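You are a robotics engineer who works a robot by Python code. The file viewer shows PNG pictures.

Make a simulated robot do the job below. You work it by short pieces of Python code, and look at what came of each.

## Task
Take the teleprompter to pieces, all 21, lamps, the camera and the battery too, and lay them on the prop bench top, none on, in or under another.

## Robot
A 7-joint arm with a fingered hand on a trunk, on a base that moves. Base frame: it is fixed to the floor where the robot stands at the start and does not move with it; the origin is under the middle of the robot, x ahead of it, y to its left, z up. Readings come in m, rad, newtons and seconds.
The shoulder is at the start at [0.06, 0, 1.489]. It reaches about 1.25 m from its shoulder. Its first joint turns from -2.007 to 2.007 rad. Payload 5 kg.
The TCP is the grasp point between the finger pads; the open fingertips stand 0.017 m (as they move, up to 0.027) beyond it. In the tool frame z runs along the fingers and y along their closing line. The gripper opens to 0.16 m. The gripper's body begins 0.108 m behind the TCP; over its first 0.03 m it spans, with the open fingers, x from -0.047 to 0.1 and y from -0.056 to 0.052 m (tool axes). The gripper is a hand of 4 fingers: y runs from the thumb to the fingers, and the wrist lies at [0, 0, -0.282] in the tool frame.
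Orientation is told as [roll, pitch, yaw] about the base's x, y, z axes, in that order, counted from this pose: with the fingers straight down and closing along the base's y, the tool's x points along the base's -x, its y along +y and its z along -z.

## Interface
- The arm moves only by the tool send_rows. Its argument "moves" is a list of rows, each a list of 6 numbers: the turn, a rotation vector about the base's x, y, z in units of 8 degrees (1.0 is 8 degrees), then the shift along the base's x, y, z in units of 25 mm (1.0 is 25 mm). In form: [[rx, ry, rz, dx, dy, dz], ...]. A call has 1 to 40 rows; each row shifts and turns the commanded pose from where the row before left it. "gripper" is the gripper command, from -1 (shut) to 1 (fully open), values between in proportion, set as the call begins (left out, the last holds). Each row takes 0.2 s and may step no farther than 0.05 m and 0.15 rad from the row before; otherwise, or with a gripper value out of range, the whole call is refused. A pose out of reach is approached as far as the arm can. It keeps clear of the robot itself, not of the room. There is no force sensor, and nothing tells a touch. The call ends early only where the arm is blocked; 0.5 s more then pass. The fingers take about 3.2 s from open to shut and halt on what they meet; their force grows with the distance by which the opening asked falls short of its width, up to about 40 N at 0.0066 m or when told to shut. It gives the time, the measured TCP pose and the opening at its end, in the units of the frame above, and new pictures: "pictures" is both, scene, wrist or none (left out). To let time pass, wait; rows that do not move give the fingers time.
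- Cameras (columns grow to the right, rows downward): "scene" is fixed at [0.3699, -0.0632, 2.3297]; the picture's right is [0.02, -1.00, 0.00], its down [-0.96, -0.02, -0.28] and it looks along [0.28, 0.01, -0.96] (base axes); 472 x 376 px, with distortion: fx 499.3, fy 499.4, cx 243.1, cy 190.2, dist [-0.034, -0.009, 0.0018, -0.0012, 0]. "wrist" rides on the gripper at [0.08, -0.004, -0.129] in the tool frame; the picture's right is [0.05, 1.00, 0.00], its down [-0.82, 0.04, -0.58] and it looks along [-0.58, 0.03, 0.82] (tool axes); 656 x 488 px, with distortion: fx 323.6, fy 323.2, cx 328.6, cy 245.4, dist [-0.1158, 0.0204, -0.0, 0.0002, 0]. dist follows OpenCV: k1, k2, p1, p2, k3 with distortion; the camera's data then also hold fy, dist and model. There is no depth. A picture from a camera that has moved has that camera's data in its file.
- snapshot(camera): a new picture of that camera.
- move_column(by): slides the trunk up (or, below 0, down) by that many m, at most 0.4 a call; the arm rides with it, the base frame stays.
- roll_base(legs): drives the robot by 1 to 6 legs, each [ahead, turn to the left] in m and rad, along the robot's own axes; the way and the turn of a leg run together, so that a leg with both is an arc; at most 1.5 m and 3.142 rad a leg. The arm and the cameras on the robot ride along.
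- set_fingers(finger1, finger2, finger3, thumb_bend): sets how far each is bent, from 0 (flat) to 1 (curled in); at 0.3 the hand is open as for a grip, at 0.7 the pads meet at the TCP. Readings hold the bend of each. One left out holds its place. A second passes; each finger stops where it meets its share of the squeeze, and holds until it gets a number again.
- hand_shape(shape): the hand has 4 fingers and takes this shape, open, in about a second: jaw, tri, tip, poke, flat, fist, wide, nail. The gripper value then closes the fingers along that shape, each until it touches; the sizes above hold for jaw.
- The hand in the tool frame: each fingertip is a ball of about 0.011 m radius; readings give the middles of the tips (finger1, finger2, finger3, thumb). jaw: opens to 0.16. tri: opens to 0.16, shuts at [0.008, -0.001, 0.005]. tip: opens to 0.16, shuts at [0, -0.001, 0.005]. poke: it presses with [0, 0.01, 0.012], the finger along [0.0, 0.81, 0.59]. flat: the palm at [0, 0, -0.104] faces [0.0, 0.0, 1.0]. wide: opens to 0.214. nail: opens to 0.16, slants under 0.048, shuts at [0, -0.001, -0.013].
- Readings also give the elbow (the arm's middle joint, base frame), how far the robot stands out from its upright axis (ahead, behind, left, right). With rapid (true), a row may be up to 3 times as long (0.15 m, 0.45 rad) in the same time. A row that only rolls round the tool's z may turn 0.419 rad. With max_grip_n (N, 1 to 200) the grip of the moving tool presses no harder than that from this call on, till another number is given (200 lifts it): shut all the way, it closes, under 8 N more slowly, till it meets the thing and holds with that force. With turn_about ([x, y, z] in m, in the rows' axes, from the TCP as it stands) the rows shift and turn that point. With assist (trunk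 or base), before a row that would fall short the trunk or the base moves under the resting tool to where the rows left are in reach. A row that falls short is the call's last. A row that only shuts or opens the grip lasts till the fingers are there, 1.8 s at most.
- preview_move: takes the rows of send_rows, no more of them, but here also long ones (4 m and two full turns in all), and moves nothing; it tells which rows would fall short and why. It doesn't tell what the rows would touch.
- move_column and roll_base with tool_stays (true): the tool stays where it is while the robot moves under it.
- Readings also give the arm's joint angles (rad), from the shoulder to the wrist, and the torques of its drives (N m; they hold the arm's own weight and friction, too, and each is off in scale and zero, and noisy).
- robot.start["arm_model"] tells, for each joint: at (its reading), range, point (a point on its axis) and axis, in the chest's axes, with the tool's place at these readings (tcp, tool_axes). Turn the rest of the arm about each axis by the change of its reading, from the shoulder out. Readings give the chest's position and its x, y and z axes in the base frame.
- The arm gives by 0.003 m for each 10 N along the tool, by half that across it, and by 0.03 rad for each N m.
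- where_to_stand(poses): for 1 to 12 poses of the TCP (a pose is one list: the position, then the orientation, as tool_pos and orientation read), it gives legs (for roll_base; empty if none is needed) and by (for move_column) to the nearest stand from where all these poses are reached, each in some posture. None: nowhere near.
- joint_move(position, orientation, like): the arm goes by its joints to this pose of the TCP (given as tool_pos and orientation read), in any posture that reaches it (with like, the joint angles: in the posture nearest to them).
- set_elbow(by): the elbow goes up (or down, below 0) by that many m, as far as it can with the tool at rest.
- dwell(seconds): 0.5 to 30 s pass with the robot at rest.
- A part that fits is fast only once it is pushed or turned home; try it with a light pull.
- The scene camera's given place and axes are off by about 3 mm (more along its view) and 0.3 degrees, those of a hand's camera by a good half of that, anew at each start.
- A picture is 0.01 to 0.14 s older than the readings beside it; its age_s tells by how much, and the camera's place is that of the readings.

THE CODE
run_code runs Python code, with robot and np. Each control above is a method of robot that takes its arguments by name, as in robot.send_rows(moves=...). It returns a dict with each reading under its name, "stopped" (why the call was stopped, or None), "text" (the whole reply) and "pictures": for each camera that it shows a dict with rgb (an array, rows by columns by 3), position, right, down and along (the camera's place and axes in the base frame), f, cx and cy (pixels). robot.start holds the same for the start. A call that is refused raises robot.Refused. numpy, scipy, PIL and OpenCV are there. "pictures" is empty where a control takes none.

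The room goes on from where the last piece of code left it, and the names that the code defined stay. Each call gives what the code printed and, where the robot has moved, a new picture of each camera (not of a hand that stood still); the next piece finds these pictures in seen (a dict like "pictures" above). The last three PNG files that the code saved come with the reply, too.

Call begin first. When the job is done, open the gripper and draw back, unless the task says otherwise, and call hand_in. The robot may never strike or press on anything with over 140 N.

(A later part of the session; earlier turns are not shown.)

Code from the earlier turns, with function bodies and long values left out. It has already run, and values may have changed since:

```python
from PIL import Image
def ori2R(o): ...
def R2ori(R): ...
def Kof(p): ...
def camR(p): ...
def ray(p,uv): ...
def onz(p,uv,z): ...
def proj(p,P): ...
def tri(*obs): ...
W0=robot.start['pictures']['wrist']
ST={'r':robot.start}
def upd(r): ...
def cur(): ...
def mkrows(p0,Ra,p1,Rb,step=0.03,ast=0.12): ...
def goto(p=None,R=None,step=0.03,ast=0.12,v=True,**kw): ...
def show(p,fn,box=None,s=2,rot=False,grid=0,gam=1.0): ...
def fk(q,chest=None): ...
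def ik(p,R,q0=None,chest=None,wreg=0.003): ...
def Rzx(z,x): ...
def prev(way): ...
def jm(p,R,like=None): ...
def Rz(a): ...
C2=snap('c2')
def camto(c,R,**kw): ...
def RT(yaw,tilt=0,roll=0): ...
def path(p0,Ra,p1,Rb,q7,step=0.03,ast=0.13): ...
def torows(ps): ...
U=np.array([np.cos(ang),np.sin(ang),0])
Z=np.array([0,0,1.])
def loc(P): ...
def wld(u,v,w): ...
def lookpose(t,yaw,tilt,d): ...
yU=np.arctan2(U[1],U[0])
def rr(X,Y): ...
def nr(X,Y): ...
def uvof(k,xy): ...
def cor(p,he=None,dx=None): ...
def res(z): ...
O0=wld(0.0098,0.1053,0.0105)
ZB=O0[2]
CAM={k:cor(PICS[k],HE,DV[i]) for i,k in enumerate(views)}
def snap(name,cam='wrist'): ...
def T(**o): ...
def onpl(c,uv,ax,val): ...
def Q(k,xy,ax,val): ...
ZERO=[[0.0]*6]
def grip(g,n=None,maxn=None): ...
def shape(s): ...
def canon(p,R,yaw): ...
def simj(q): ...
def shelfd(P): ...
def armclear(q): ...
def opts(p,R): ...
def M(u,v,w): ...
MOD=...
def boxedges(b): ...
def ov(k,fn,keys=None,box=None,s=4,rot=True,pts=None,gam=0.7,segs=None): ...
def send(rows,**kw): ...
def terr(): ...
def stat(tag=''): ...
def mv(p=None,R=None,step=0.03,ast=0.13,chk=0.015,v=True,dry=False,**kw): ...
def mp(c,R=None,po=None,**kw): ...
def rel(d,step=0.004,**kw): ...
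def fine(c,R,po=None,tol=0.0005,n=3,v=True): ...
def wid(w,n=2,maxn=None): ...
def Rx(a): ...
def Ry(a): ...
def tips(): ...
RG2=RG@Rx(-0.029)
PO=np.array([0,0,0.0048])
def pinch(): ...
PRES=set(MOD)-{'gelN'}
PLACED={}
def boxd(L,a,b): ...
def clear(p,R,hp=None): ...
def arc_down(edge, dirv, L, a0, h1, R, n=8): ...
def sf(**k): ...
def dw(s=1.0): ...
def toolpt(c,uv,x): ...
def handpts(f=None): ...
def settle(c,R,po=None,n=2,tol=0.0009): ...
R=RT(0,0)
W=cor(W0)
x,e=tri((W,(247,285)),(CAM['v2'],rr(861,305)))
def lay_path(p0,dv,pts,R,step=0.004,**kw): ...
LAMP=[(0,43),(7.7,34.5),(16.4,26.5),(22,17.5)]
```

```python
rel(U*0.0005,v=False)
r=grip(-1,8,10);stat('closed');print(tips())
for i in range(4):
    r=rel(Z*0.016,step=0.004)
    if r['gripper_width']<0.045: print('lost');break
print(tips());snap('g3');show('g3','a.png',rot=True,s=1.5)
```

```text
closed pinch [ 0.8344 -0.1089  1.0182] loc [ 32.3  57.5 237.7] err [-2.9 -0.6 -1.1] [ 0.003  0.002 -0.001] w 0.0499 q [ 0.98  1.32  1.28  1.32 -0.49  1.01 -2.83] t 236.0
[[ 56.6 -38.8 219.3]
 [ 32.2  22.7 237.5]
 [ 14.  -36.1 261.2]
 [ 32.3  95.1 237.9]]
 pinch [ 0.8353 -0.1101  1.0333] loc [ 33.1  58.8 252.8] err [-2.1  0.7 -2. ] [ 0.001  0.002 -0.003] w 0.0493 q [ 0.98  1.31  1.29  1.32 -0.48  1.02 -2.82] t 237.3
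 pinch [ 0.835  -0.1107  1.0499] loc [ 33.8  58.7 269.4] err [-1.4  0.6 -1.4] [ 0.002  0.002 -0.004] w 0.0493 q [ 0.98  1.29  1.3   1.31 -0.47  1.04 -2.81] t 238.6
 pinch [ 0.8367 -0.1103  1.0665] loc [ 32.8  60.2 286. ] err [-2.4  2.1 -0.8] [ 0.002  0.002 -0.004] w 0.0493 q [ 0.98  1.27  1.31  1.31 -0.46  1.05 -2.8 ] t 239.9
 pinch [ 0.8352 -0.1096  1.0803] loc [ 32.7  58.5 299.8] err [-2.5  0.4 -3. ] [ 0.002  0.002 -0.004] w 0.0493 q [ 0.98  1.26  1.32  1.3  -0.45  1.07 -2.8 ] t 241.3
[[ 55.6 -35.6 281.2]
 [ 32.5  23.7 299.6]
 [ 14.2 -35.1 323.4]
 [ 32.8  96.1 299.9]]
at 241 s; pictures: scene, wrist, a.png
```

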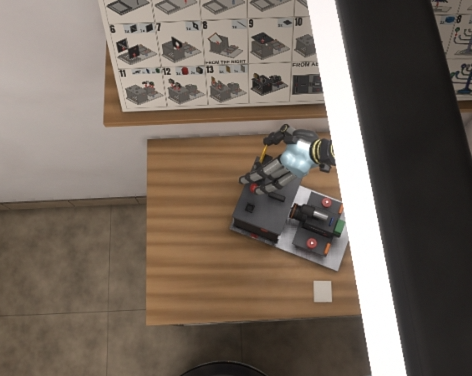

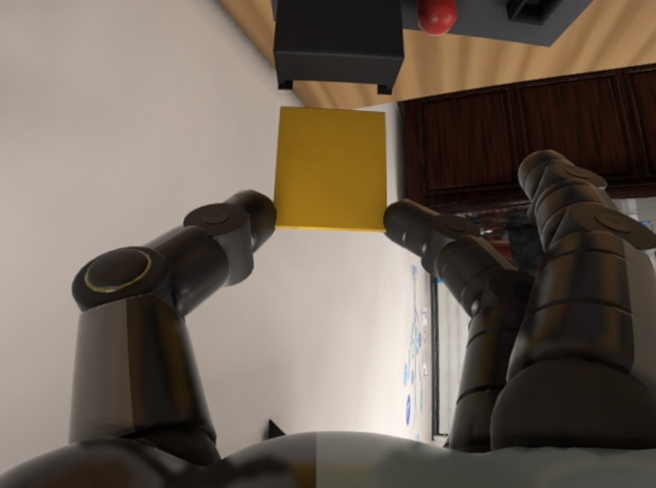

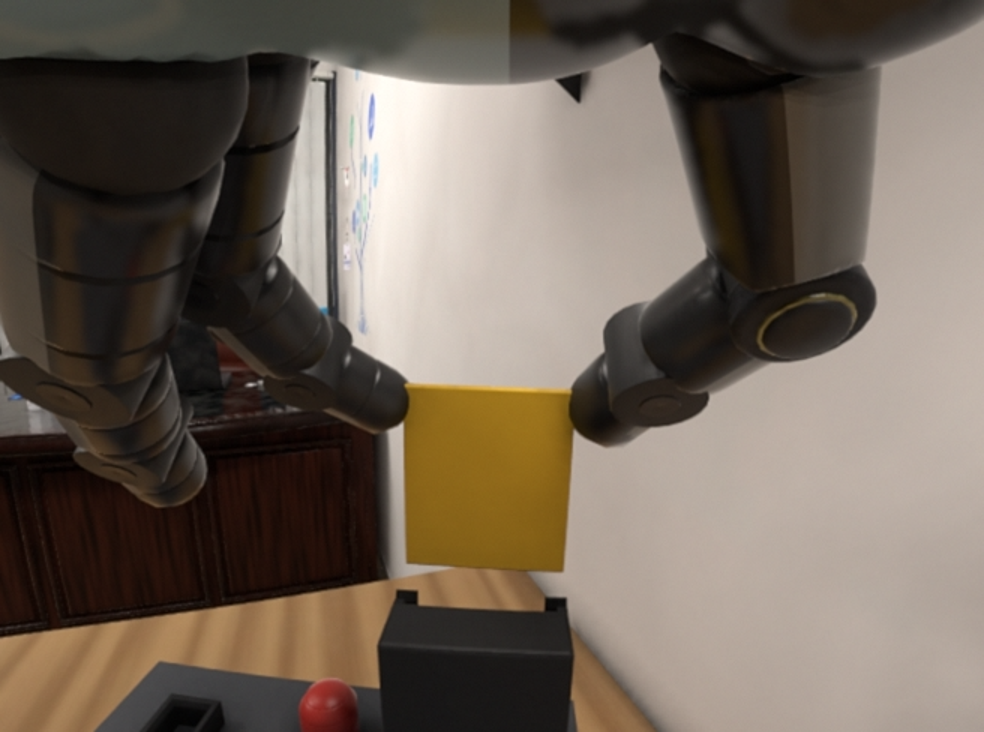

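```python
mp(M(60,-150,315),step=0.02)
mp([0.54,-0.23,1.02],RT(0.6,0.4),step=0.02,ast=0.08)
R=RT(0,0);edge=np.array([0.465,-0.22,ZB]);dv=np.array([1.,0,0]);L=0.061
mp(edge+dv*L*0.707+Z*0.08,R,step=0.02,ast=0.08)
snap('g4')
mp(edge+dv*L*0.707+Z*0.05,R,chk=None,step=0.006)
arc_down(edge,dv,L,np.radians(45),0.017,R)
print(tips());snap('g5');show('g5','a.png',box=(150,40,500,300),s=2)
```

```text
pinch [ 0.6313 -0.0598  1.0936] loc [  58.2 -149.8  313.1] err [-1.5  0.9 -2.1] [ 0.004  0.002 -0.003] w 0.0493 q [ 1.36  1.1   1.44  1.95 -0.44  0.8  -2.68] t 244.0
 pinch [ 0.5406 -0.228   1.0202] loc [ 247.5 -175.2  239.7] err [-1.4  0.3  0.2] [-0.    -0.004 -0.006] w 0.0493 q [ 1.49  0.68  1.13  2.17 -0.54  0.51 -2.24] t 246.7
 pinch [ 0.5095 -0.2177  0.8581] loc [ 248.9 -208.    77.6] err [-1.8  0.3 -2.3] [ 0.003 -0.005  0.001] w 0.0493 q [ 0.76  0.7   0.41  2.14 -0.66  0.43 -1.4 ] t 249.2
 pinch [ 0.511  -0.2164  0.8287] loc [ 247.2 -207.1   48.2] err [-3.6  1.3 -1.7] [ 0.003 -0.005  0.003] w 0.0493 q [ 0.72  0.74  0.36  2.13 -0.7   0.38 -1.36] t 250.7
arc pinch [ 0.5269 -0.2169  0.7948] loc [ 242.  -191.9   14.3] err [-3.1  1.5 -2.6] [ 0.002 -0.006  0.003] w 0.0493 q [ 0.67  0.82  0.32  2.08 -0.72  0.36 -1.34] t 252.9
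[[ 164.6 -253.    14.5]
 [ 209.5 -204.4   13. ]
 [ 143.9 -197.6   14.9]
 [ 277.1 -178.5   15.6]]
at 253 s; pictures: scene, wrist, a.png
```

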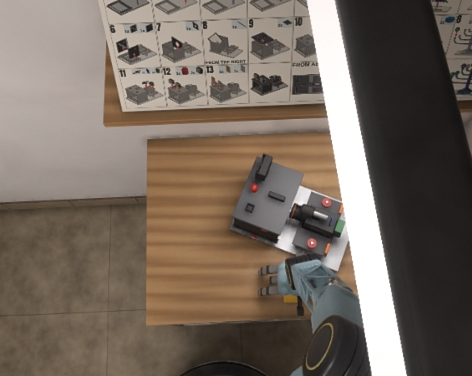

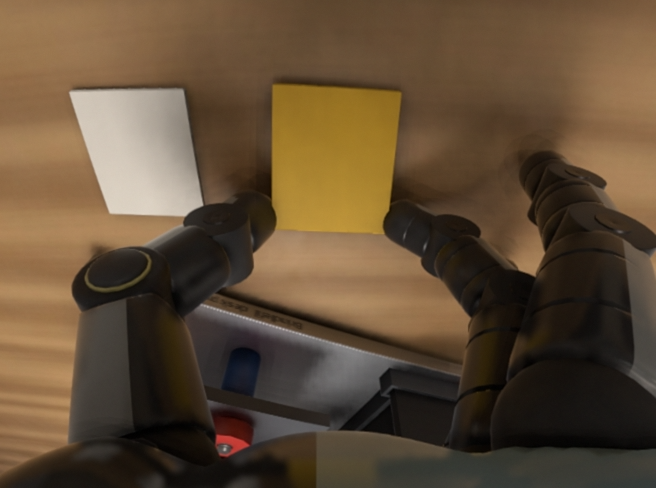

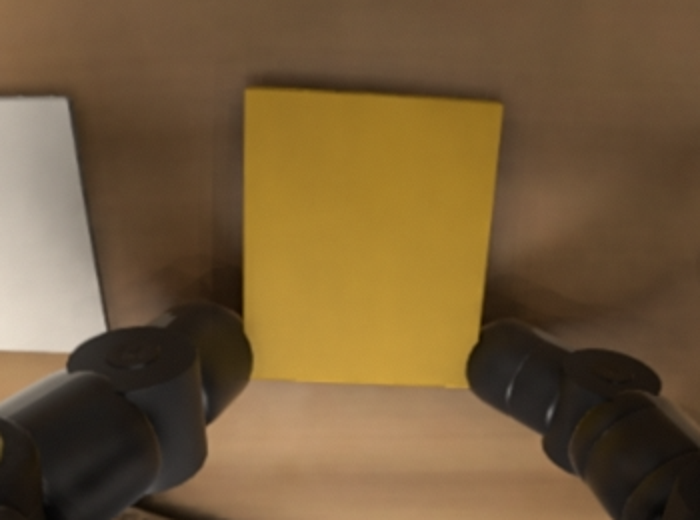

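```python
wid(0.068,4);rel(Z*0.06,step=0.012);snap('g6');show('g6','b.png',s=1.2)
PLACED['gelF']=(0.462,0.532,-0.247,-0.19,0.004)
wid(0.078,1)
mv([0.56,-0.25,1.08],RT(0.4,0.3))
mp(M(90,-60,300),RG2)
mp(M(46,58,255),RG2,step=0.015,chk=0.005)
PRES.discard('lampF')
mp(M(46,57,214),RG2,step=0.005,chk=0.001);settle(M(44,57.7,212),RG2);print(tips())
snap('g1')
r=grip(-1,8,20);stat('closed');print(tips())
r=rel(Z*0.008,step=0.002);print(tips())
snap('g2')
Image.fromarray(np.vstack([ov(k,None,['lampF','roof'],box=(130,60,530,280),s=2) for k in('g1','g2')])).save('a.png')
```

```text
pinch [ 0.5258 -0.2159  0.854 ] loc [ 241.4 -193.4   73.5] err [-4.3 -0.  -3.3] [ 0.003 -0.005  0.003] w 0.0675 q [ 0.74  0.71  0.41  2.1  -0.66  0.45 -1.4 ] t 256.6
 pinch [ 0.5627 -0.2485  1.0744] loc [ 258.9 -147.3  293.9] err [-0.9  1.3 -1.2] [-0.002 -0.003 -0.003] w 0.0767 q [ 1.37  0.52  1.03  2.06 -0.38  0.62 -2.13] t 259.4
 pinch [ 0.7064 -0.1189  1.0793] loc [ 86.9 -58.7 298.8] err [-3.   1.8 -1.4] [ 0.     0.002 -0.006] w 0.0767 q [ 1.24  1.15  1.33  1.69 -0.38  0.92 -2.82] t 261.6
 pinch [ 0.8325 -0.1185  1.0359] loc [ 42.   59.1 255.4] err [-4.   1.6  0.2] [ 0.     0.002 -0.004] w 0.0767 q [ 0.99  1.3   1.29  1.31 -0.47  1.04 -2.83] t 263.9
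 pinch [ 0.8317 -0.121   0.9918] loc [ 44.6  59.2 211.3] err [-1.4  2.8 -2.9] [ 0.     0.002 -0.004] w 0.0767 q [ 0.99  1.35  1.26  1.32 -0.49  1.   -2.86] t 266.1
settled pinch [ 0.8301 -0.1212  0.994 ] loc [ 45.3  57.8 213.5] err [-0.8  4.3 -1.9] [ 0.001  0.002 -0.005] w 0.0767 q [ 1.    1.34  1.26  1.33 -0.49  1.   -2.85] t 267.2
[[ 82.8 -65.9 207.4]
 [ 45.6   9.7 214.1]
 [ 40.8 -65.7 250.4]
 [ 45.  108.8 212.9]]
closed pinch [ 0.8297 -0.1209  0.9918] loc [ 45.2  57.3 211.3] err [-0.8  3.2 -3.2] [ 0.     0.002 -0.004] w 0.056 q [ 1.    1.34  1.26  1.33 -0.49  1.   -2.85] t 270.0
[[ 69.  -38.5 193.4]
 [ 45.3  19.2 211. ]
 [ 24.8 -36.9 235.1]
 [ 45.   98.3 211.5]]
 pinch [ 0.83   -0.1206  1.0009] loc [ 44.8  57.5 220.4] err [-1.1  3.4 -2.1] [ 0.     0.002 -0.004] w 0.0559 q [ 1.    1.34  1.27  1.33 -0.48  1.   -2.85] t 271.1
[[ 68.6 -37.5 202.4]
 [ 44.9  19.4 220.1]
 [ 24.4 -36.7 244.2]
 [ 44.6  98.5 220.6]]
at 271 s; pictures: scene, wrist, b.png, a.png
```

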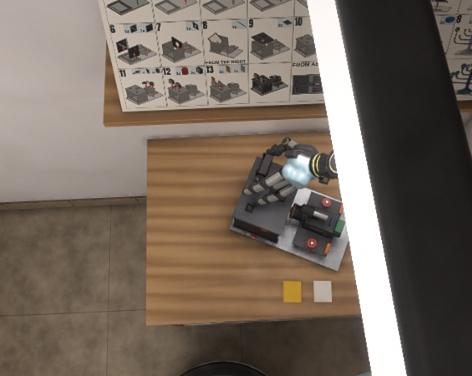

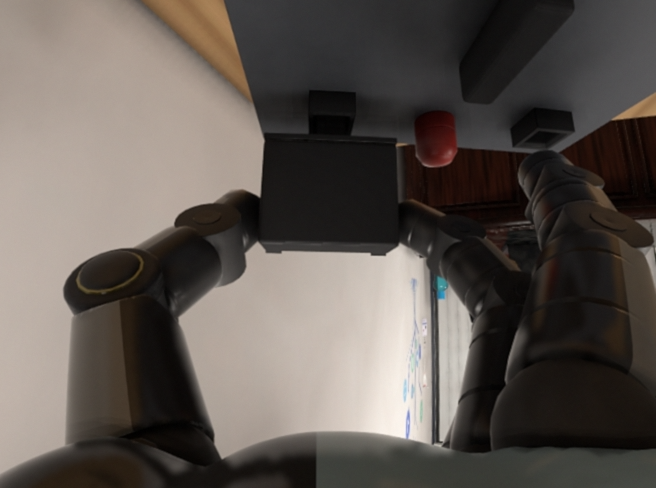

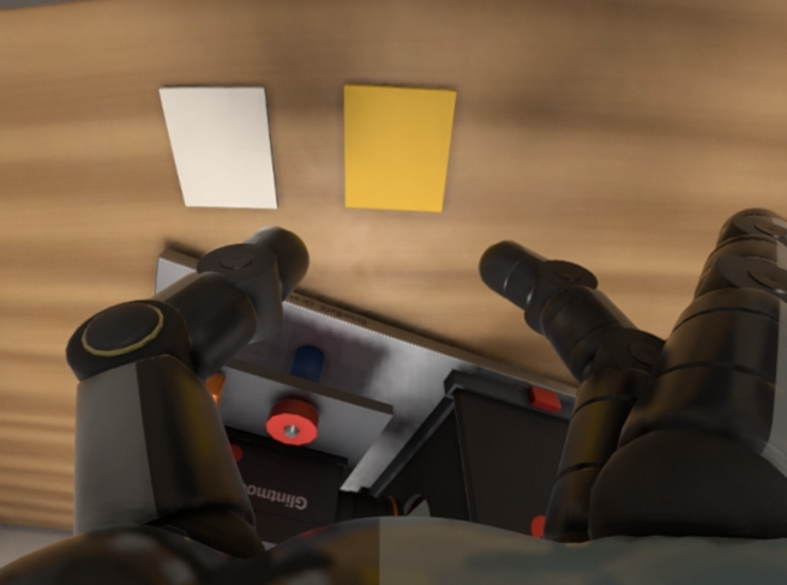

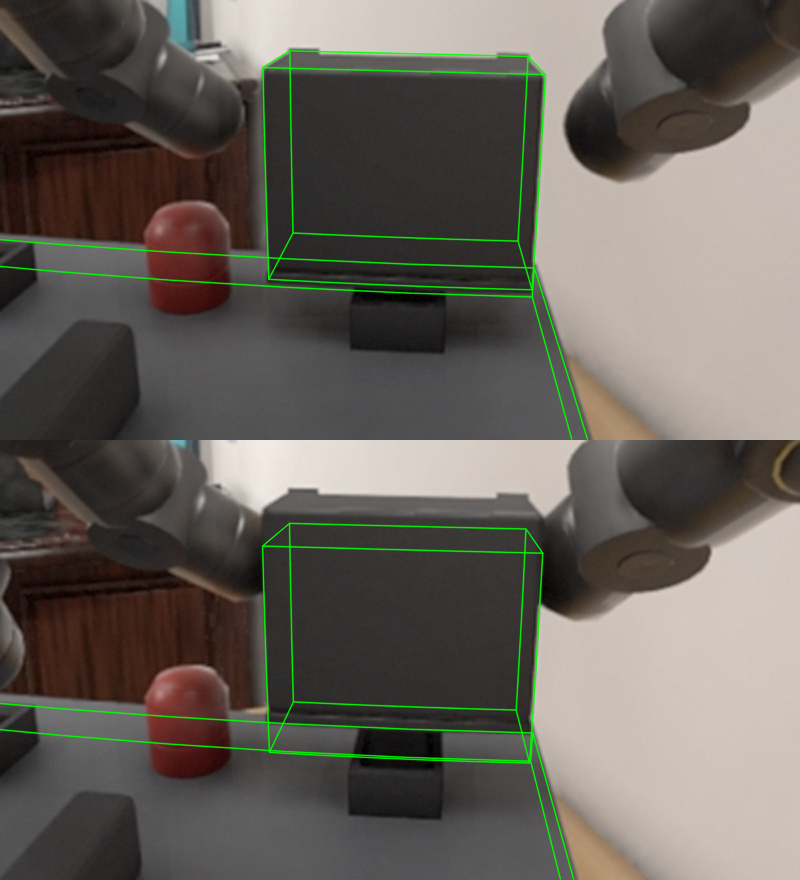

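```python
rel(Z*0.02,step=0.004);rel(Z*0.04,step=0.01)
mp(M(90,-170,300),step=0.02)
mp([0.55,-0.42,1.03],RT(0.3,0.3),step=0.025,ast=0.08)
R=RT(0,0)
mp([0.515,-0.525,0.88],R,step=0.025,ast=0.08)
mp([0.515,-0.525,ZB+0.055],R,step=0.015)
assert ST['r']['gripper_width']>0.05
lay_path([0.515,-0.525],np.array([1.,0,0]),LAMP[:1],R)
lay_path([0.515,-0.525],np.array([1.,0,0]),LAMP[1:3]+[(22,19.5)],R,max_grip_n=10);print(tips())
snap('g5');show('g5','a.png',box=(50,40,500,300),s=2,gam=0.6)
```

```text
pinch [ 0.8304 -0.1203  1.0179] loc [ 44.4  57.8 237.4] err [-1.6  3.7 -5.1] [ 0.001  0.002 -0.005] w 0.0559 q [ 1.    1.31  1.28  1.33 -0.48  1.02 -2.84] t 272.7
 pinch [ 0.8287 -0.1211  1.0596] loc [ 45.7  56.5 279.1] err [-0.2  2.4 -3.4] [ 0.001  0.001 -0.005] w 0.0559 q [ 1.    1.27  1.31  1.32 -0.45  1.05 -2.82] t 274.1
 pinch [ 0.6029 -0.0811  1.077 ] loc [  88.1 -168.9  296.5] err [-1.6  1.1 -2.8] [ 0.001  0.001 -0.005] w 0.0559 q [ 1.43  1.11  1.42  2.   -0.43  0.8  -2.73] t 276.9
 pinch [ 0.5508 -0.4183  1.0275] loc [422.  -98.4 247. ] err [-1.9  0.2 -1.8] [0.003 0.002 0.   ] w 0.0559 q [ 1.48  0.74  0.98  1.86 -0.54  0.7  -2.18] t 280.1
 pinch [ 0.516 -0.522  0.876] loc [531.2 -94.4  95.5] err [-3.4  0.1 -3.3] [-0.002 -0.002  0.   ] w 0.0559 q [ 1.21  0.92  0.59  1.63 -0.67  0.8  -1.89] t 282.1
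 pinch [ 0.517  -0.522   0.8313] loc [530.9 -93.4  50.8] err [-3.7  1.1 -3.5] [-0.002 -0.004  0.002] w 0.0559 q [ 1.18  0.98  0.55  1.62 -0.7   0.74 -1.87] t 283.1
laid pinch [ 0.5169 -0.5238  0.8202] loc [532.6 -92.9  39.7] err [-2.   1.6 -2.6] [-0.002 -0.004  0.   ] w 0.0559 q [ 1.18  1.    0.54  1.61 -0.71  0.74 -1.87] t 284.2
laid pinch [ 0.5389 -0.5245  0.7979] loc [525.5 -72.   17.4] err [-1.9  1.2 -2.3] [-0.004 -0.005  0.002] w 0.0533 q [ 1.13  1.05  0.53  1.55 -0.71  0.74 -1.86] t 286.4
[[ 447.3 -134.2   16.6]
 [ 491.5  -84.9   16.5]
 [ 425.8  -77.2   16. ]
 [ 562.2  -58.1   18.3]]
at 286 s; pictures: scene, wrist, a.png
```

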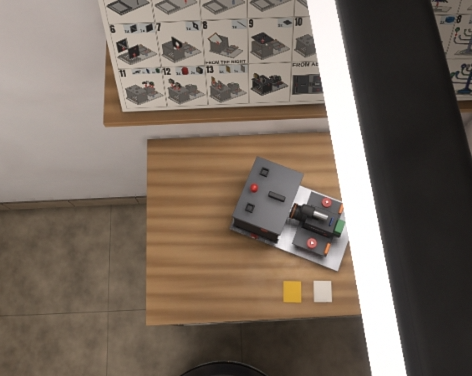

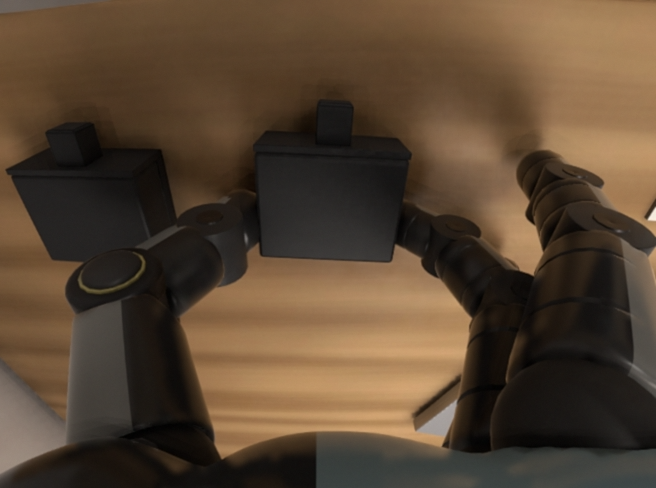

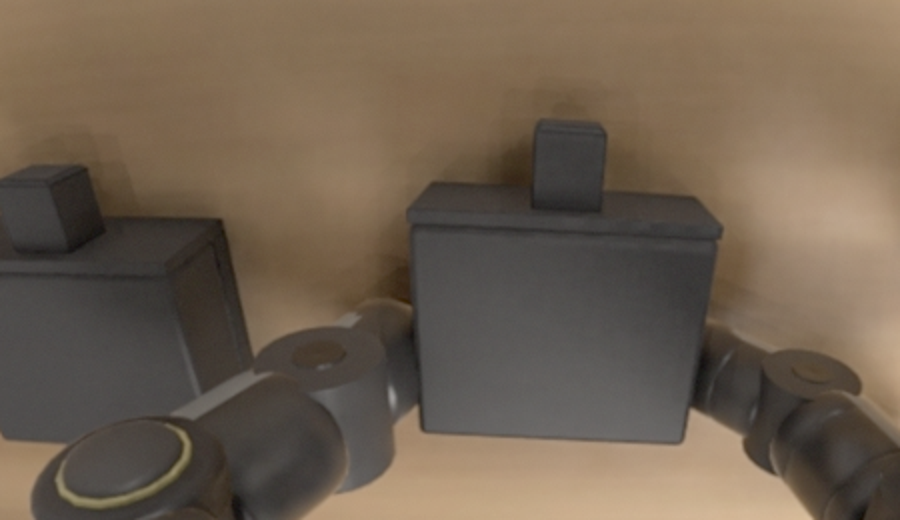

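```python
wid(0.074,4);rel(Z*0.07,step=0.012);snap('g6');show('g6','b.png',s=1.2)
PLACED['lampF']=(0.478,0.557,-0.557,-0.492,0.028)
MOD['sockN']=(34,56,-71,-46,157,172);MOD['sockF']=(34,56,46,71,157,172);PRES|={'sockN','sockF'}
wid(0.036,1)
R=RT(0.24,0)
mv([0.58,-0.35,1.03],R)
mp(M(35,0,225),R);print(armclear(ST['r']['joint angles']),ST['r']['gripper_width'])
PRES.discard('tally')
mp(M(36,-1,190),R,step=0.008,chk=0.002)
snap('g1');ov('g1','a.png',['tally','handle'],box=(130,60,530,330),s=3,pts=[M(*t) for t in tips()[[1,3]]])
```

```text
pinch [ 0.5376 -0.5245  0.8688] loc [525.9 -73.3  88.3] err [-0.7  0.3 -0.7] [ 0.002 -0.002  0.001] w 0.074 q [ 1.18  0.96  0.59  1.58 -0.68  0.82 -1.88] t 290.1
 pinch [ 0.5812 -0.3503  1.0224] loc [347.6 -94.1 241.9] err [-0.4  1.3 -3.1] [ 0.006 -0.003 -0.007] w 0.0365 q [ 1.11  0.68  0.78  1.78 -0.59  0.92 -1.89] t 294.0
 pinch [ 0.7835 -0.0914  1.0027] loc [ 33.9   3.7 222.2] err [-1.4  3.8 -3.2] [ 0.001 -0.003  0.002] w 0.0363 q [ 0.55  0.87  0.72  1.45 -0.63  1.06 -1.51] t 296.7
0.021 0.0363
 pinch [ 0.7821 -0.0902  0.9676] loc [ 33.2   1.9 187.1] err [-3.   3.1 -3.3] [ 0.001 -0.001  0.002] w 0.0363 q [ 0.55  0.91  0.7   1.47 -0.65  1.   -1.5 ] t 298.2
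at 298 s; pictures: scene, wrist, b.png, a.png
```

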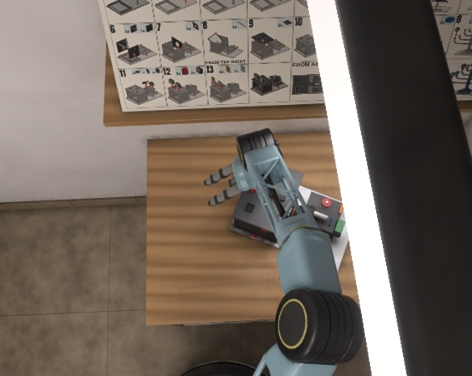

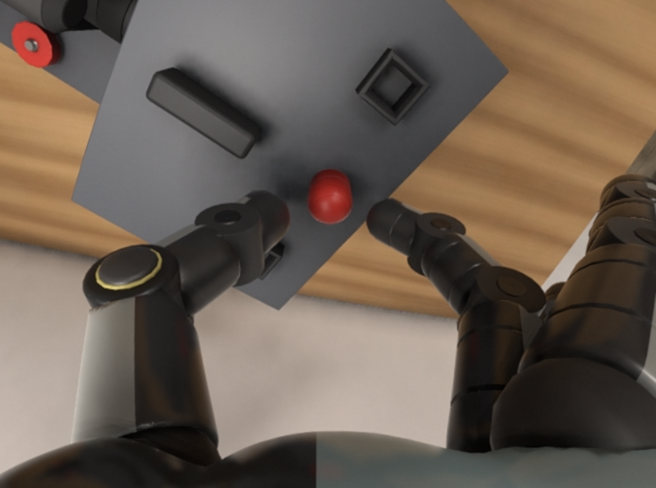

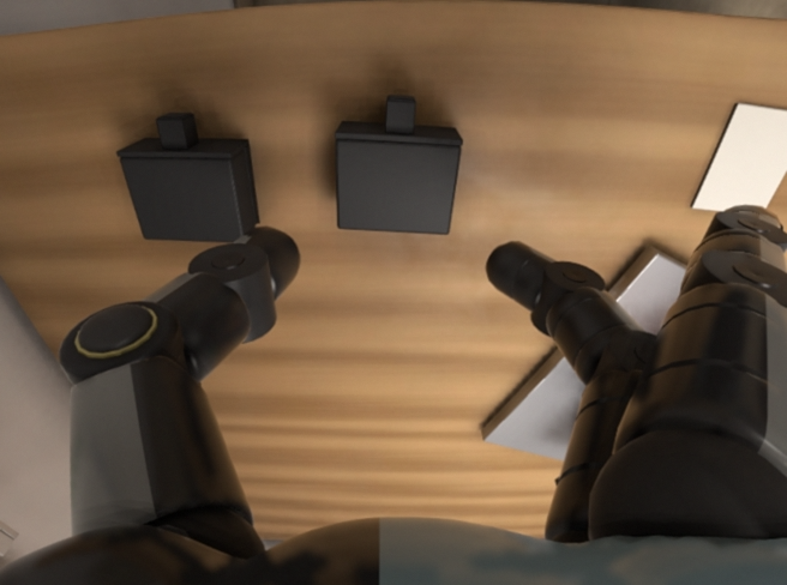

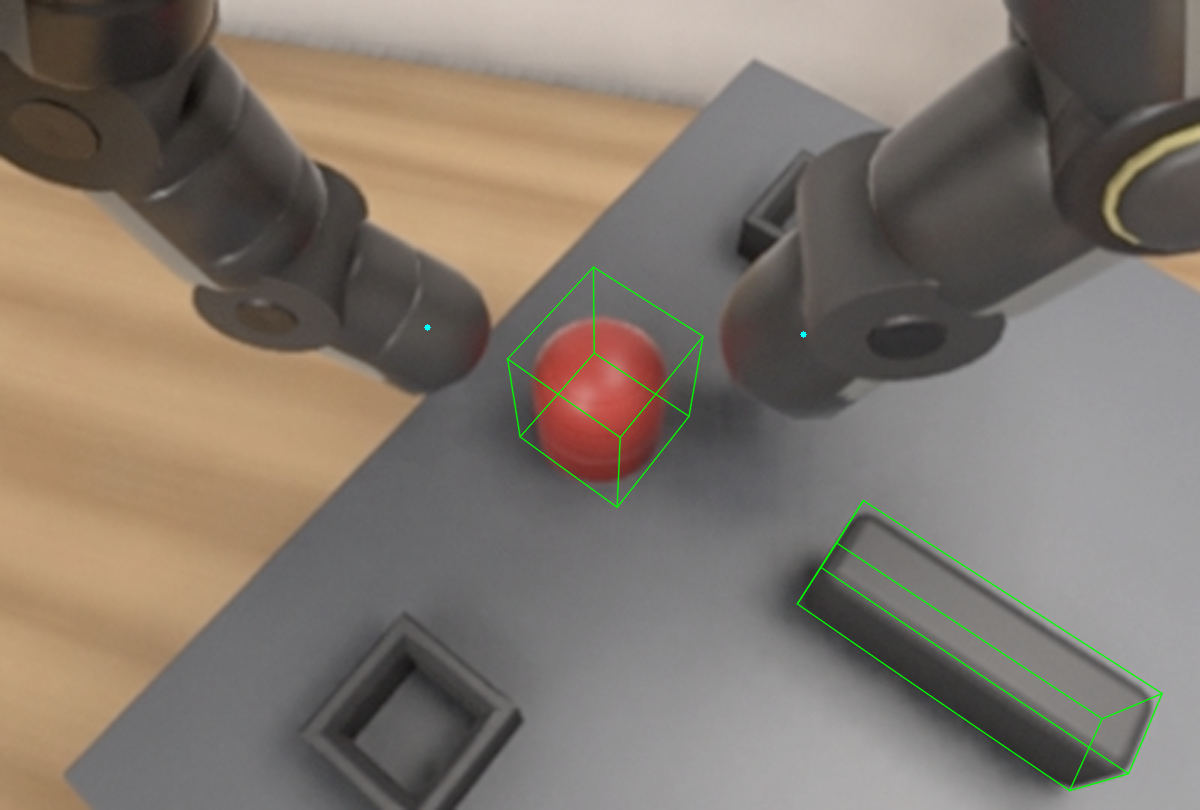

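```python
def curp(po=None):
    p,R=cur();return p+R@(PO if po is None else po)
def to(c,step=0.004,po=None,n=2,tol=0.0009,**kw):
    rel(np.array(c)-curp(po),step=step,v=False,**kw)
    for i in range(n):
        d=np.array(c)-curp(po)
        if np.linalg.norm(d)<tol:break
        if np.linalg.norm(d)>0.008: print('far off',d);break
        send([list(map(float,np.r_[0,0,0,0.6*d/0.025]))])
    stat('to')
to(M(34.5,-0.3,172.5));print(tips())
r=grip(-1,8,12);stat('closed');print(tips())
snap('g1')
r=rel(Z*0.01,step=0.002);snap('g2')
r=rel(Z*0.02,step=0.004);print(tips());snap('g3')
Image.fromarray(np.vstack([ov(k,None,['tally'],box=(200,100,460,270),s=2.5) for k in('g1','g3')])).save('a.png')
```

```text
to pinch [ 0.7799 -0.0904  0.9546] loc [ 34.2  -0.1 174.1] err [-2.1  2.9 -1.9] [ 0.003 -0.001 -0.001] w 0.0363 q [ 0.54  0.92  0.69  1.48 -0.65  0.98 -1.49] t 300.2
[[-52.6 -95.3 193.1]
 [ 10.8 -16.3 172.9]
 [-86.3 -45.8 193.2]
 [ 59.9  17.7 175.4]]
closed pinch [ 0.7812 -0.0917  0.954 ] loc [ 35.    1.6 173.5] err [-1.8  3.1 -2.3] [ 0.003 -0.001 -0.001] w 0.0179 q [ 0.54  0.92  0.69  1.48 -0.65  0.98 -1.49] t 302.9
[[-27.1 -78.  174.5]
 [ 19.2  -9.  172.5]
 [-60.9 -28.5 173.4]
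 [ 53.1  13.8 174.4]]
 pinch [ 0.7803 -0.0893  0.9629] loc [ 33.1  -0.1 182.4] err [-3.2  2.  -3.3] [ 0.004 -0.002 -0.001] w 0.0173 q [ 0.54  0.9   0.7   1.48 -0.65  0.99 -1.49] t 304.4
 pinch [ 0.7785 -0.0919  0.9817] loc [ 36.2  -0.9 201.2] err [-0.2  1.2 -4.5] [ 0.004 -0.002 -0.001] w 0.0173 q [ 0.55  0.88  0.7   1.48 -0.63  1.02 -1.5 ] t 306.0
[[-25.4 -79.9 202.1]
 [ 20.9 -11.  200.2]
 [-59.2 -30.4 201. ]
 [ 53.8  10.8 202.1]]
at 306 s; pictures: scene, wrist, a.png
```

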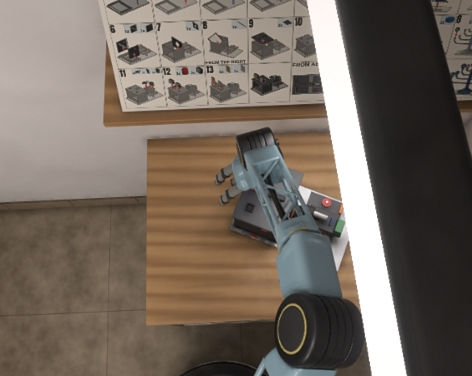

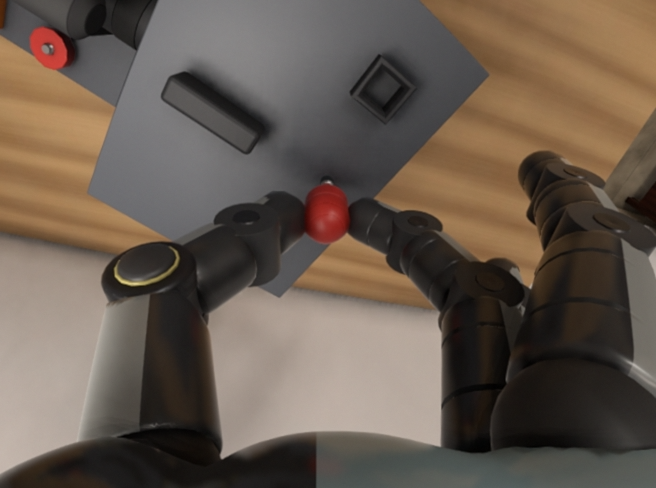

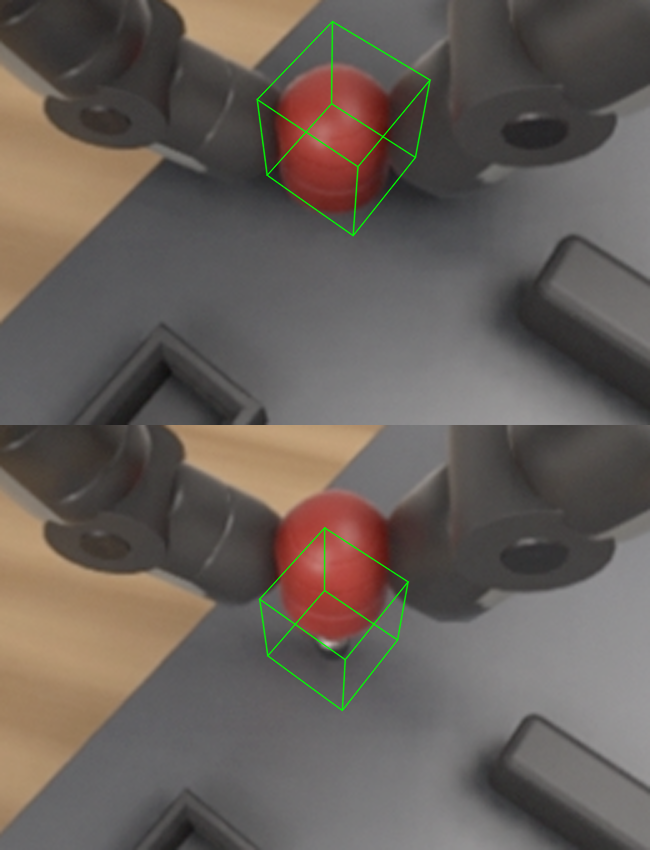

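```python
mp(M(60,-120,235),step=0.02)
R=RT(0,0)
mp([0.50,-0.36,1.0],R,step=0.03)
mp([0.49,-0.43,ZB+0.035],R,step=0.02,chk=0.008)
to([0.49,-0.43,ZB+0.0165],step=0.003);print(tips())
snap('g5');wid(0.036,4);snap('g6');rel(Z*0.07,step=0.012);snap('g7')
Image.fromarray(np.hstack([CAM[k]['rgb'][100:300,230:430] for k in('g5','g6','g7')])).resize((1200,400)).save('a.png')
PLACED['tally']=(0.478,0.502,-0.442,-0.418,0.03)
```

```text
pinch [ 0.6606 -0.074   1.014 ] loc [  61.1 -117.5  233.5] err [ 0.8  1.7 -1.5] [ 0.005 -0.002 -0.001] w 0.0173 q [ 0.68  0.67  0.78  1.83 -0.6   0.89 -1.43] t 307.8
 pinch [ 0.503  -0.3634  0.999 ] loc [ 387.4 -162.6  218.5] err [ 1.6  3.3 -1. ] [ 0.002  0.001 -0.003] w 0.0173 q [ 1.21  0.61  0.73  1.95 -0.56  0.8  -1.73] t 310.4
 pinch [ 0.4929 -0.429   0.812 ] loc [ 452.4 -148.8   31.5] err [-2.4  1.6 -3.5] [ 0.003 -0.001 -0.003] w 0.0173 q [ 1.11  0.91  0.5   1.86 -0.76  0.57 -1.68] t 312.8
to pinch [ 0.49   -0.4315  0.798 ] loc [ 455.8 -150.7   17.5] err [-0.4  1.2 -1.3] [ 0.004 -0.003 -0.003] w 0.0173 q [ 1.1   0.92  0.48  1.86 -0.77  0.55 -1.68] t 315.0
[[ 377.1 -212.7   18.3]
 [ 438.5 -156.8   16.5]
 [ 356.  -156.5   17.3]
 [ 475.7 -143.5   18.4]]
 pinch [ 0.4906 -0.4307  0.8671] loc [ 454.9 -150.4   86.6] err [-0.9  2.  -2. ] [ 0.004 -0.003 -0.005] w 0.0362 q [ 1.16  0.83  0.56  1.87 -0.72  0.65 -1.72] t 318.9
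at 319 s; pictures: scene, wrist, a.png
```

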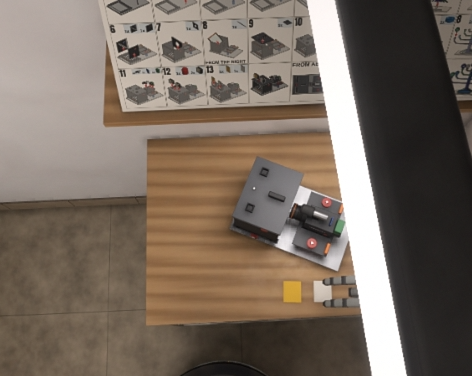

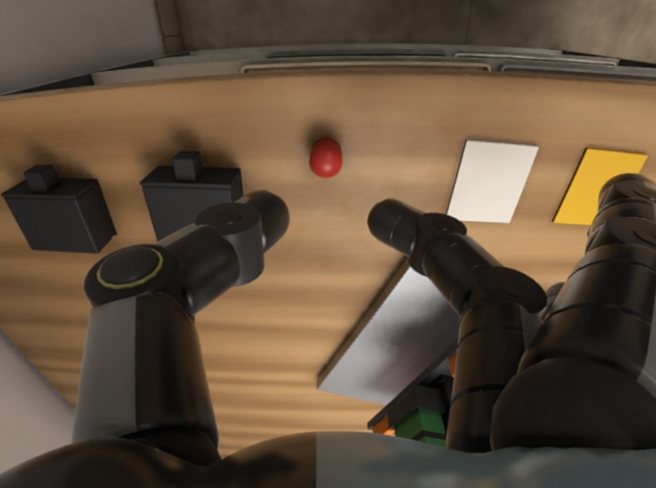

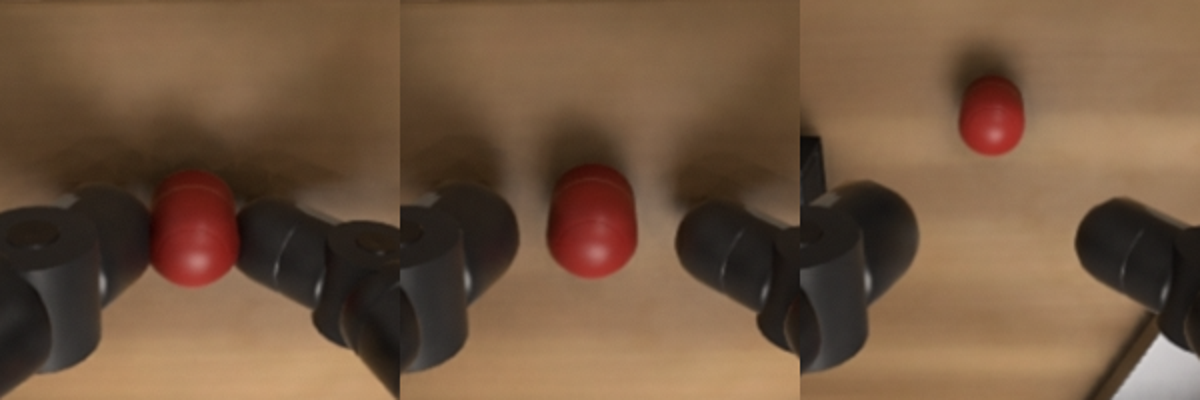

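```python
MOD['shoe']=(220,242,-11,11,121,133);MOD['ringN']=(235,265,-84,-53,60,75);MOD['ringF']=(235,265,53,84,60,75);PRES|={'shoe'}
wid(0.032,1)
for s in(1,-1): 
    R=RT(yU+np.pi,0,s*0.7);print(s,loc(O0+R[:,1]),loc(O0+R[:,2]))
RM=RT(yU+np.pi,0,-0.7);opts(M(249,0,154),RM)
PRES-={'mic','foam'}
print(clear(M(249,0,154.4)-RM@PO,RM))
mv([0.6,-0.36,1.03],RT(0.6,0))
mp(M(249,-25,200),RM)
snap('g1');ov('g1','a.png',['mic','foam','shoe','card'],box=(130,20,530,330),s=3,pts=[M(*t) for t in tips()[[1,3]]])
```

```text
1 [-0.     -0.7648  0.6442] [-0.     -0.6442 -0.7648]
-1 [-0.     -0.7648 -0.6442] [-0.      0.6442 -0.7648]
  q [ 0.34  0.67 -0.09  2.07 -0.26 -0.31 -2.9 ] e 0.0001 shelf 0.249 elb [ 0.3408 -0.1172  1.5559]
  q [-0.01  0.74 -0.52  2.07  2.42  0.43  0.88] e 0.0004 shelf 0.24 elb [ 0.3829 -0.0181  1.5341]
  q [ 0.57  0.67  0.18  2.07  0.16 -0.3   2.86] e 0.0001 shelf 0.255 elb [ 0.3136 -0.1786  1.554 ]
{'tp': np.float64(0.0005197756766093173), 'placed': np.float64(0.09259167101879404), 'shelf': np.float64(0.26861093290414806), 'wall': np.float64(0.2902063328912944), 'rwall': np.float64(0.3910079626913294), 'bench': np.float64(0.07718051144122025)}
 pinch [ 0.6027 -0.362   1.0216] loc [350.9 -69.8 241.1] err [ 0.7  2.5 -3.5] [ 0.001  0.    -0.001] w 0.0323 q [ 1.14  0.76  0.85  1.71 -0.67  0.99 -2.21] t 321.8
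 pinch [ 0.6844 -0.2827  0.9796] loc [247.9 -21.4 199.1] err [-0.9  2.9 -1.4] [ 0.004  0.001 -0.003] w 0.0324 q [ 1.04  0.7   0.76  2.14 -2.29  0.43 -1.14] t 324.6
at 325 s; pictures: scene, wrist, a.png
```

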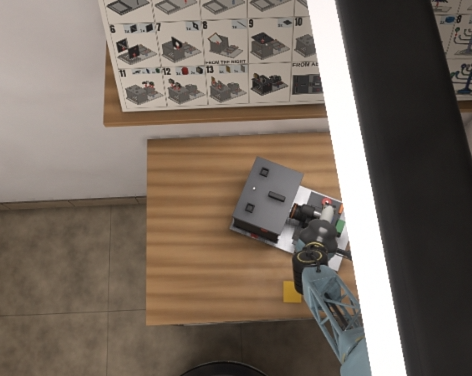

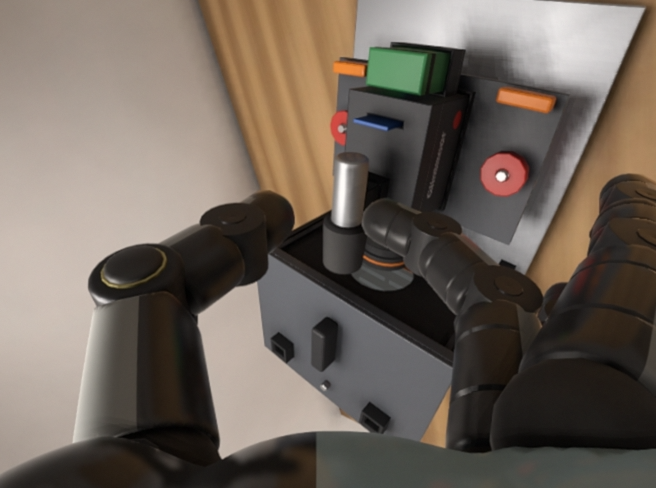

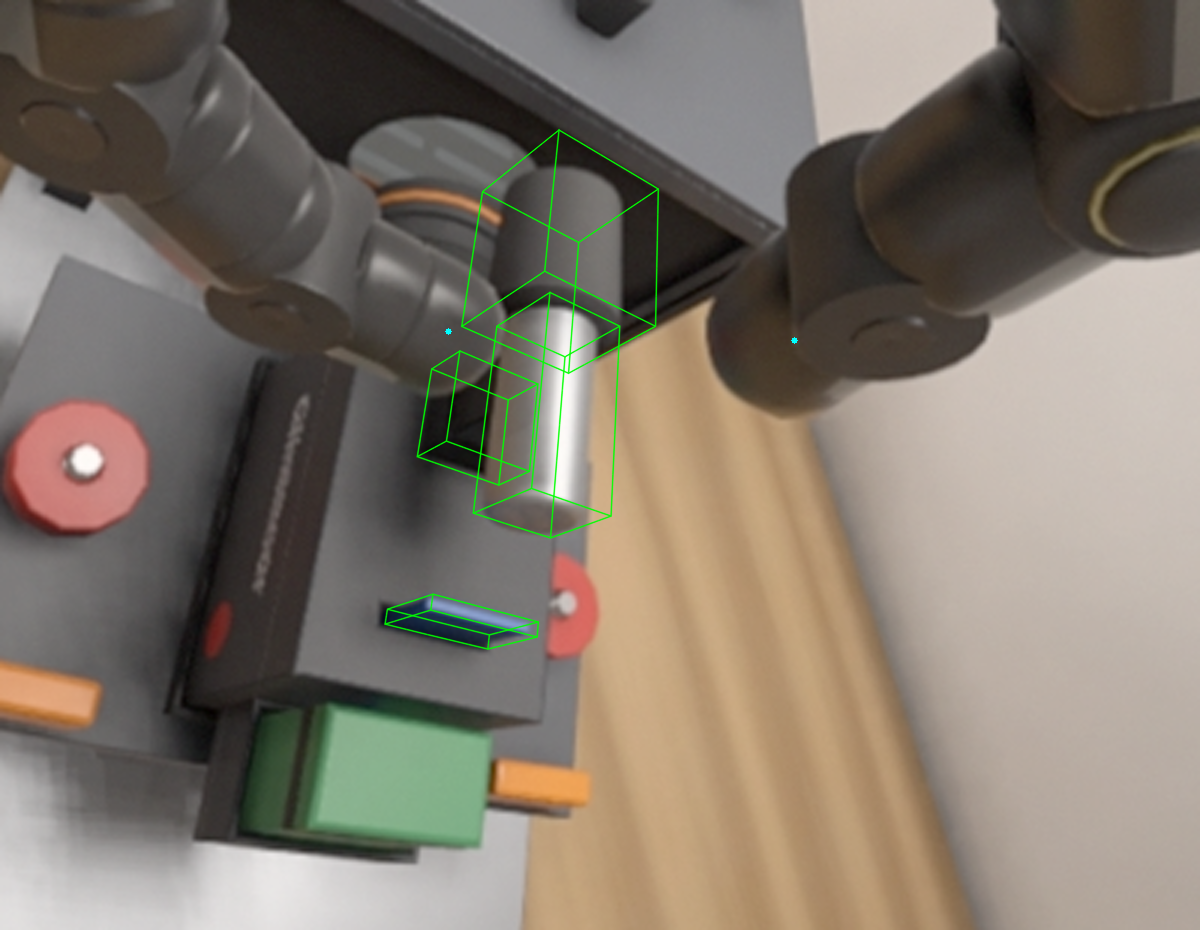

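```python
g=M(251.5,-0.3,154.4)
to(g-RM[:,2]*0.025,step=0.008,n=1);to(g,step=0.004);print(tips())
snap('g1')
r=grip(-1,8,20);stat('closed');print(tips())
snap('g2')
r=rel(Z*0.008,step=0.002);snap('g3')
Image.fromarray(np.hstack([ov(k,None,['mic','foam'],box=(230,80,430,300),s=2) for k in('g1','g2','g3')])).save('a.png')
```

```text
to pinch [ 0.6872 -0.2868  0.955 ] loc [250.7 -17.3 174.5] err [-1.4  2.1 -0.1] [ 0.004  0.001 -0.003] w 0.0324 q [ 1.04  0.76  0.76  2.13 -2.35  0.46 -1.12] t 326.2
to pinch [ 0.7029 -0.2931  0.9353] loc [251.1  -0.4 154.8] err [-0.8  1.7 -0.7] [ 0.004  0.001 -0.003] w 0.0324 q [ 1.02  0.82  0.74  2.08 -2.37  0.48 -1.13] t 328.5
[[ 280.7 -109.7   88.4]
 [ 251.   -19.6  137.1]
 [ 221.6 -108.6   89.1]
 [ 251.2   20.9  174.2]]
closed pinch [ 0.7026 -0.2945  0.9335] loc [252.5  -0.2 153. ] err [-0.2  2.7 -2. ] [ 0.006  0.002 -0.002] w 0.016 q [ 1.02  0.82  0.74  2.08 -2.37  0.48 -1.13] t 330.8
[[282.1 -76.   90.1]
 [252.8 -12.6 141.5]
 [222.4 -77.3  89.5]
 [252.3  14.2 166.3]]
 pinch [ 0.7019 -0.2938  0.9402] loc [252.1  -1.2 159.7] err [ 0.1  1.7 -3. ] [ 0.006  0.002 -0.002] w 0.0161 q [ 1.01  0.8   0.74  2.09 -2.35  0.47 -1.13] t 332.1
at 332 s; pictures: scene, wrist, a.png
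```

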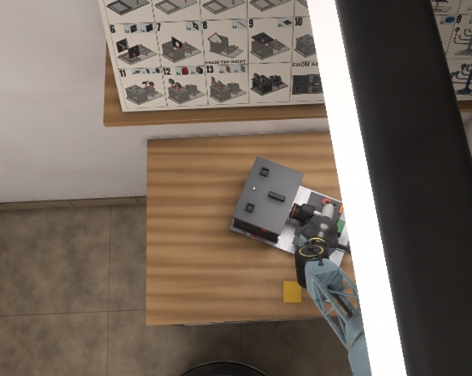

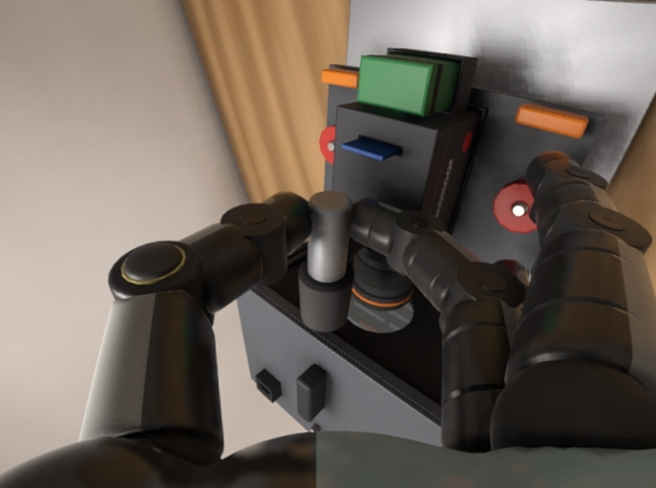

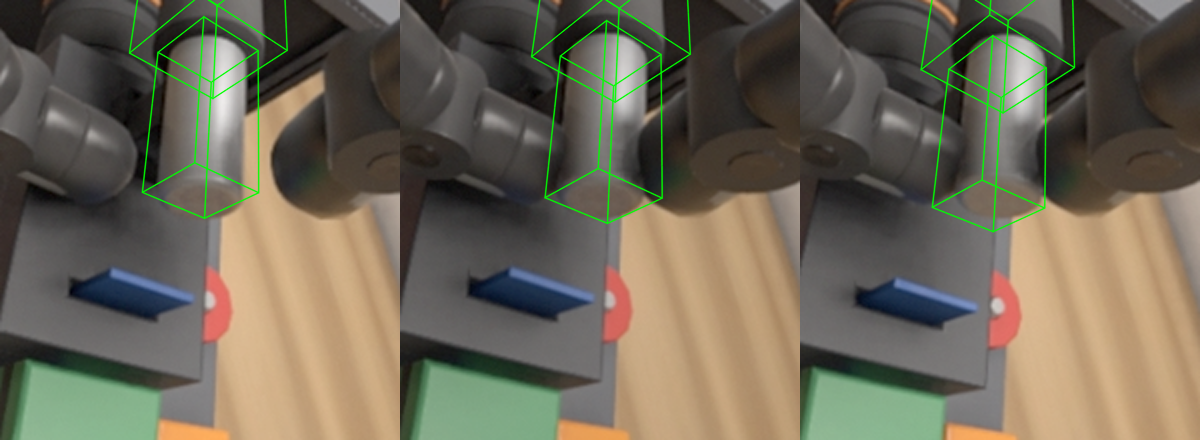

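```python
rel(Z*0.02,step=0.004);rel(Z*0.03,step=0.008);snap('g3')
mv([0.6,-0.38,1.02],RT(0.6,0),step=0.02,ast=0.08)
R=RT(0,0,0.26);print(R[:,1])
mp([0.615,-0.485,ZB+0.06],R,step=0.02,ast=0.08,chk=0.01)
snap('g4');show('g4','a.png',s=2,gam=0.7)
```

```text
pinch [ 0.7023 -0.2923  0.9623] loc [250.5  -1.3 181.8] err [-1.5  1.5 -0.9] [ 0.004  0.004 -0.001] w 0.0161 q [ 1.    0.74  0.73  2.09 -2.3   0.43 -1.15] t 333.7
 pinch [ 0.7033 -0.2935  0.9924] loc [251.3   0.  211.9] err [-0.7  2.9 -0.8] [ 0.004  0.004 -0.001] w 0.0161 q [ 0.98  0.67  0.7   2.09 -2.23  0.37 -1.18] t 335.0
 pinch [ 0.6012 -0.3789  1.014 ] loc [367.3 -65.2 233.5] err [-1.2  0.9 -1. ] [-0.003 -0.001  0.004] w 0.016 q [ 1.12  0.76  0.79  1.68 -0.63  0.97 -2.27] t 338.3
[0.     0.9664 0.2571]
 pinch [ 0.617  -0.4853  0.8387] loc [461.2 -12.9  58.2] err [-0.1  2.  -1.6] [ 0.002 -0.007 -0.001] w 0.016 q [ 1.1   1.15  0.63  1.29 -0.45  1.04 -2.05] t 340.9
at 341 s; pictures: scene, wrist, a.png
```

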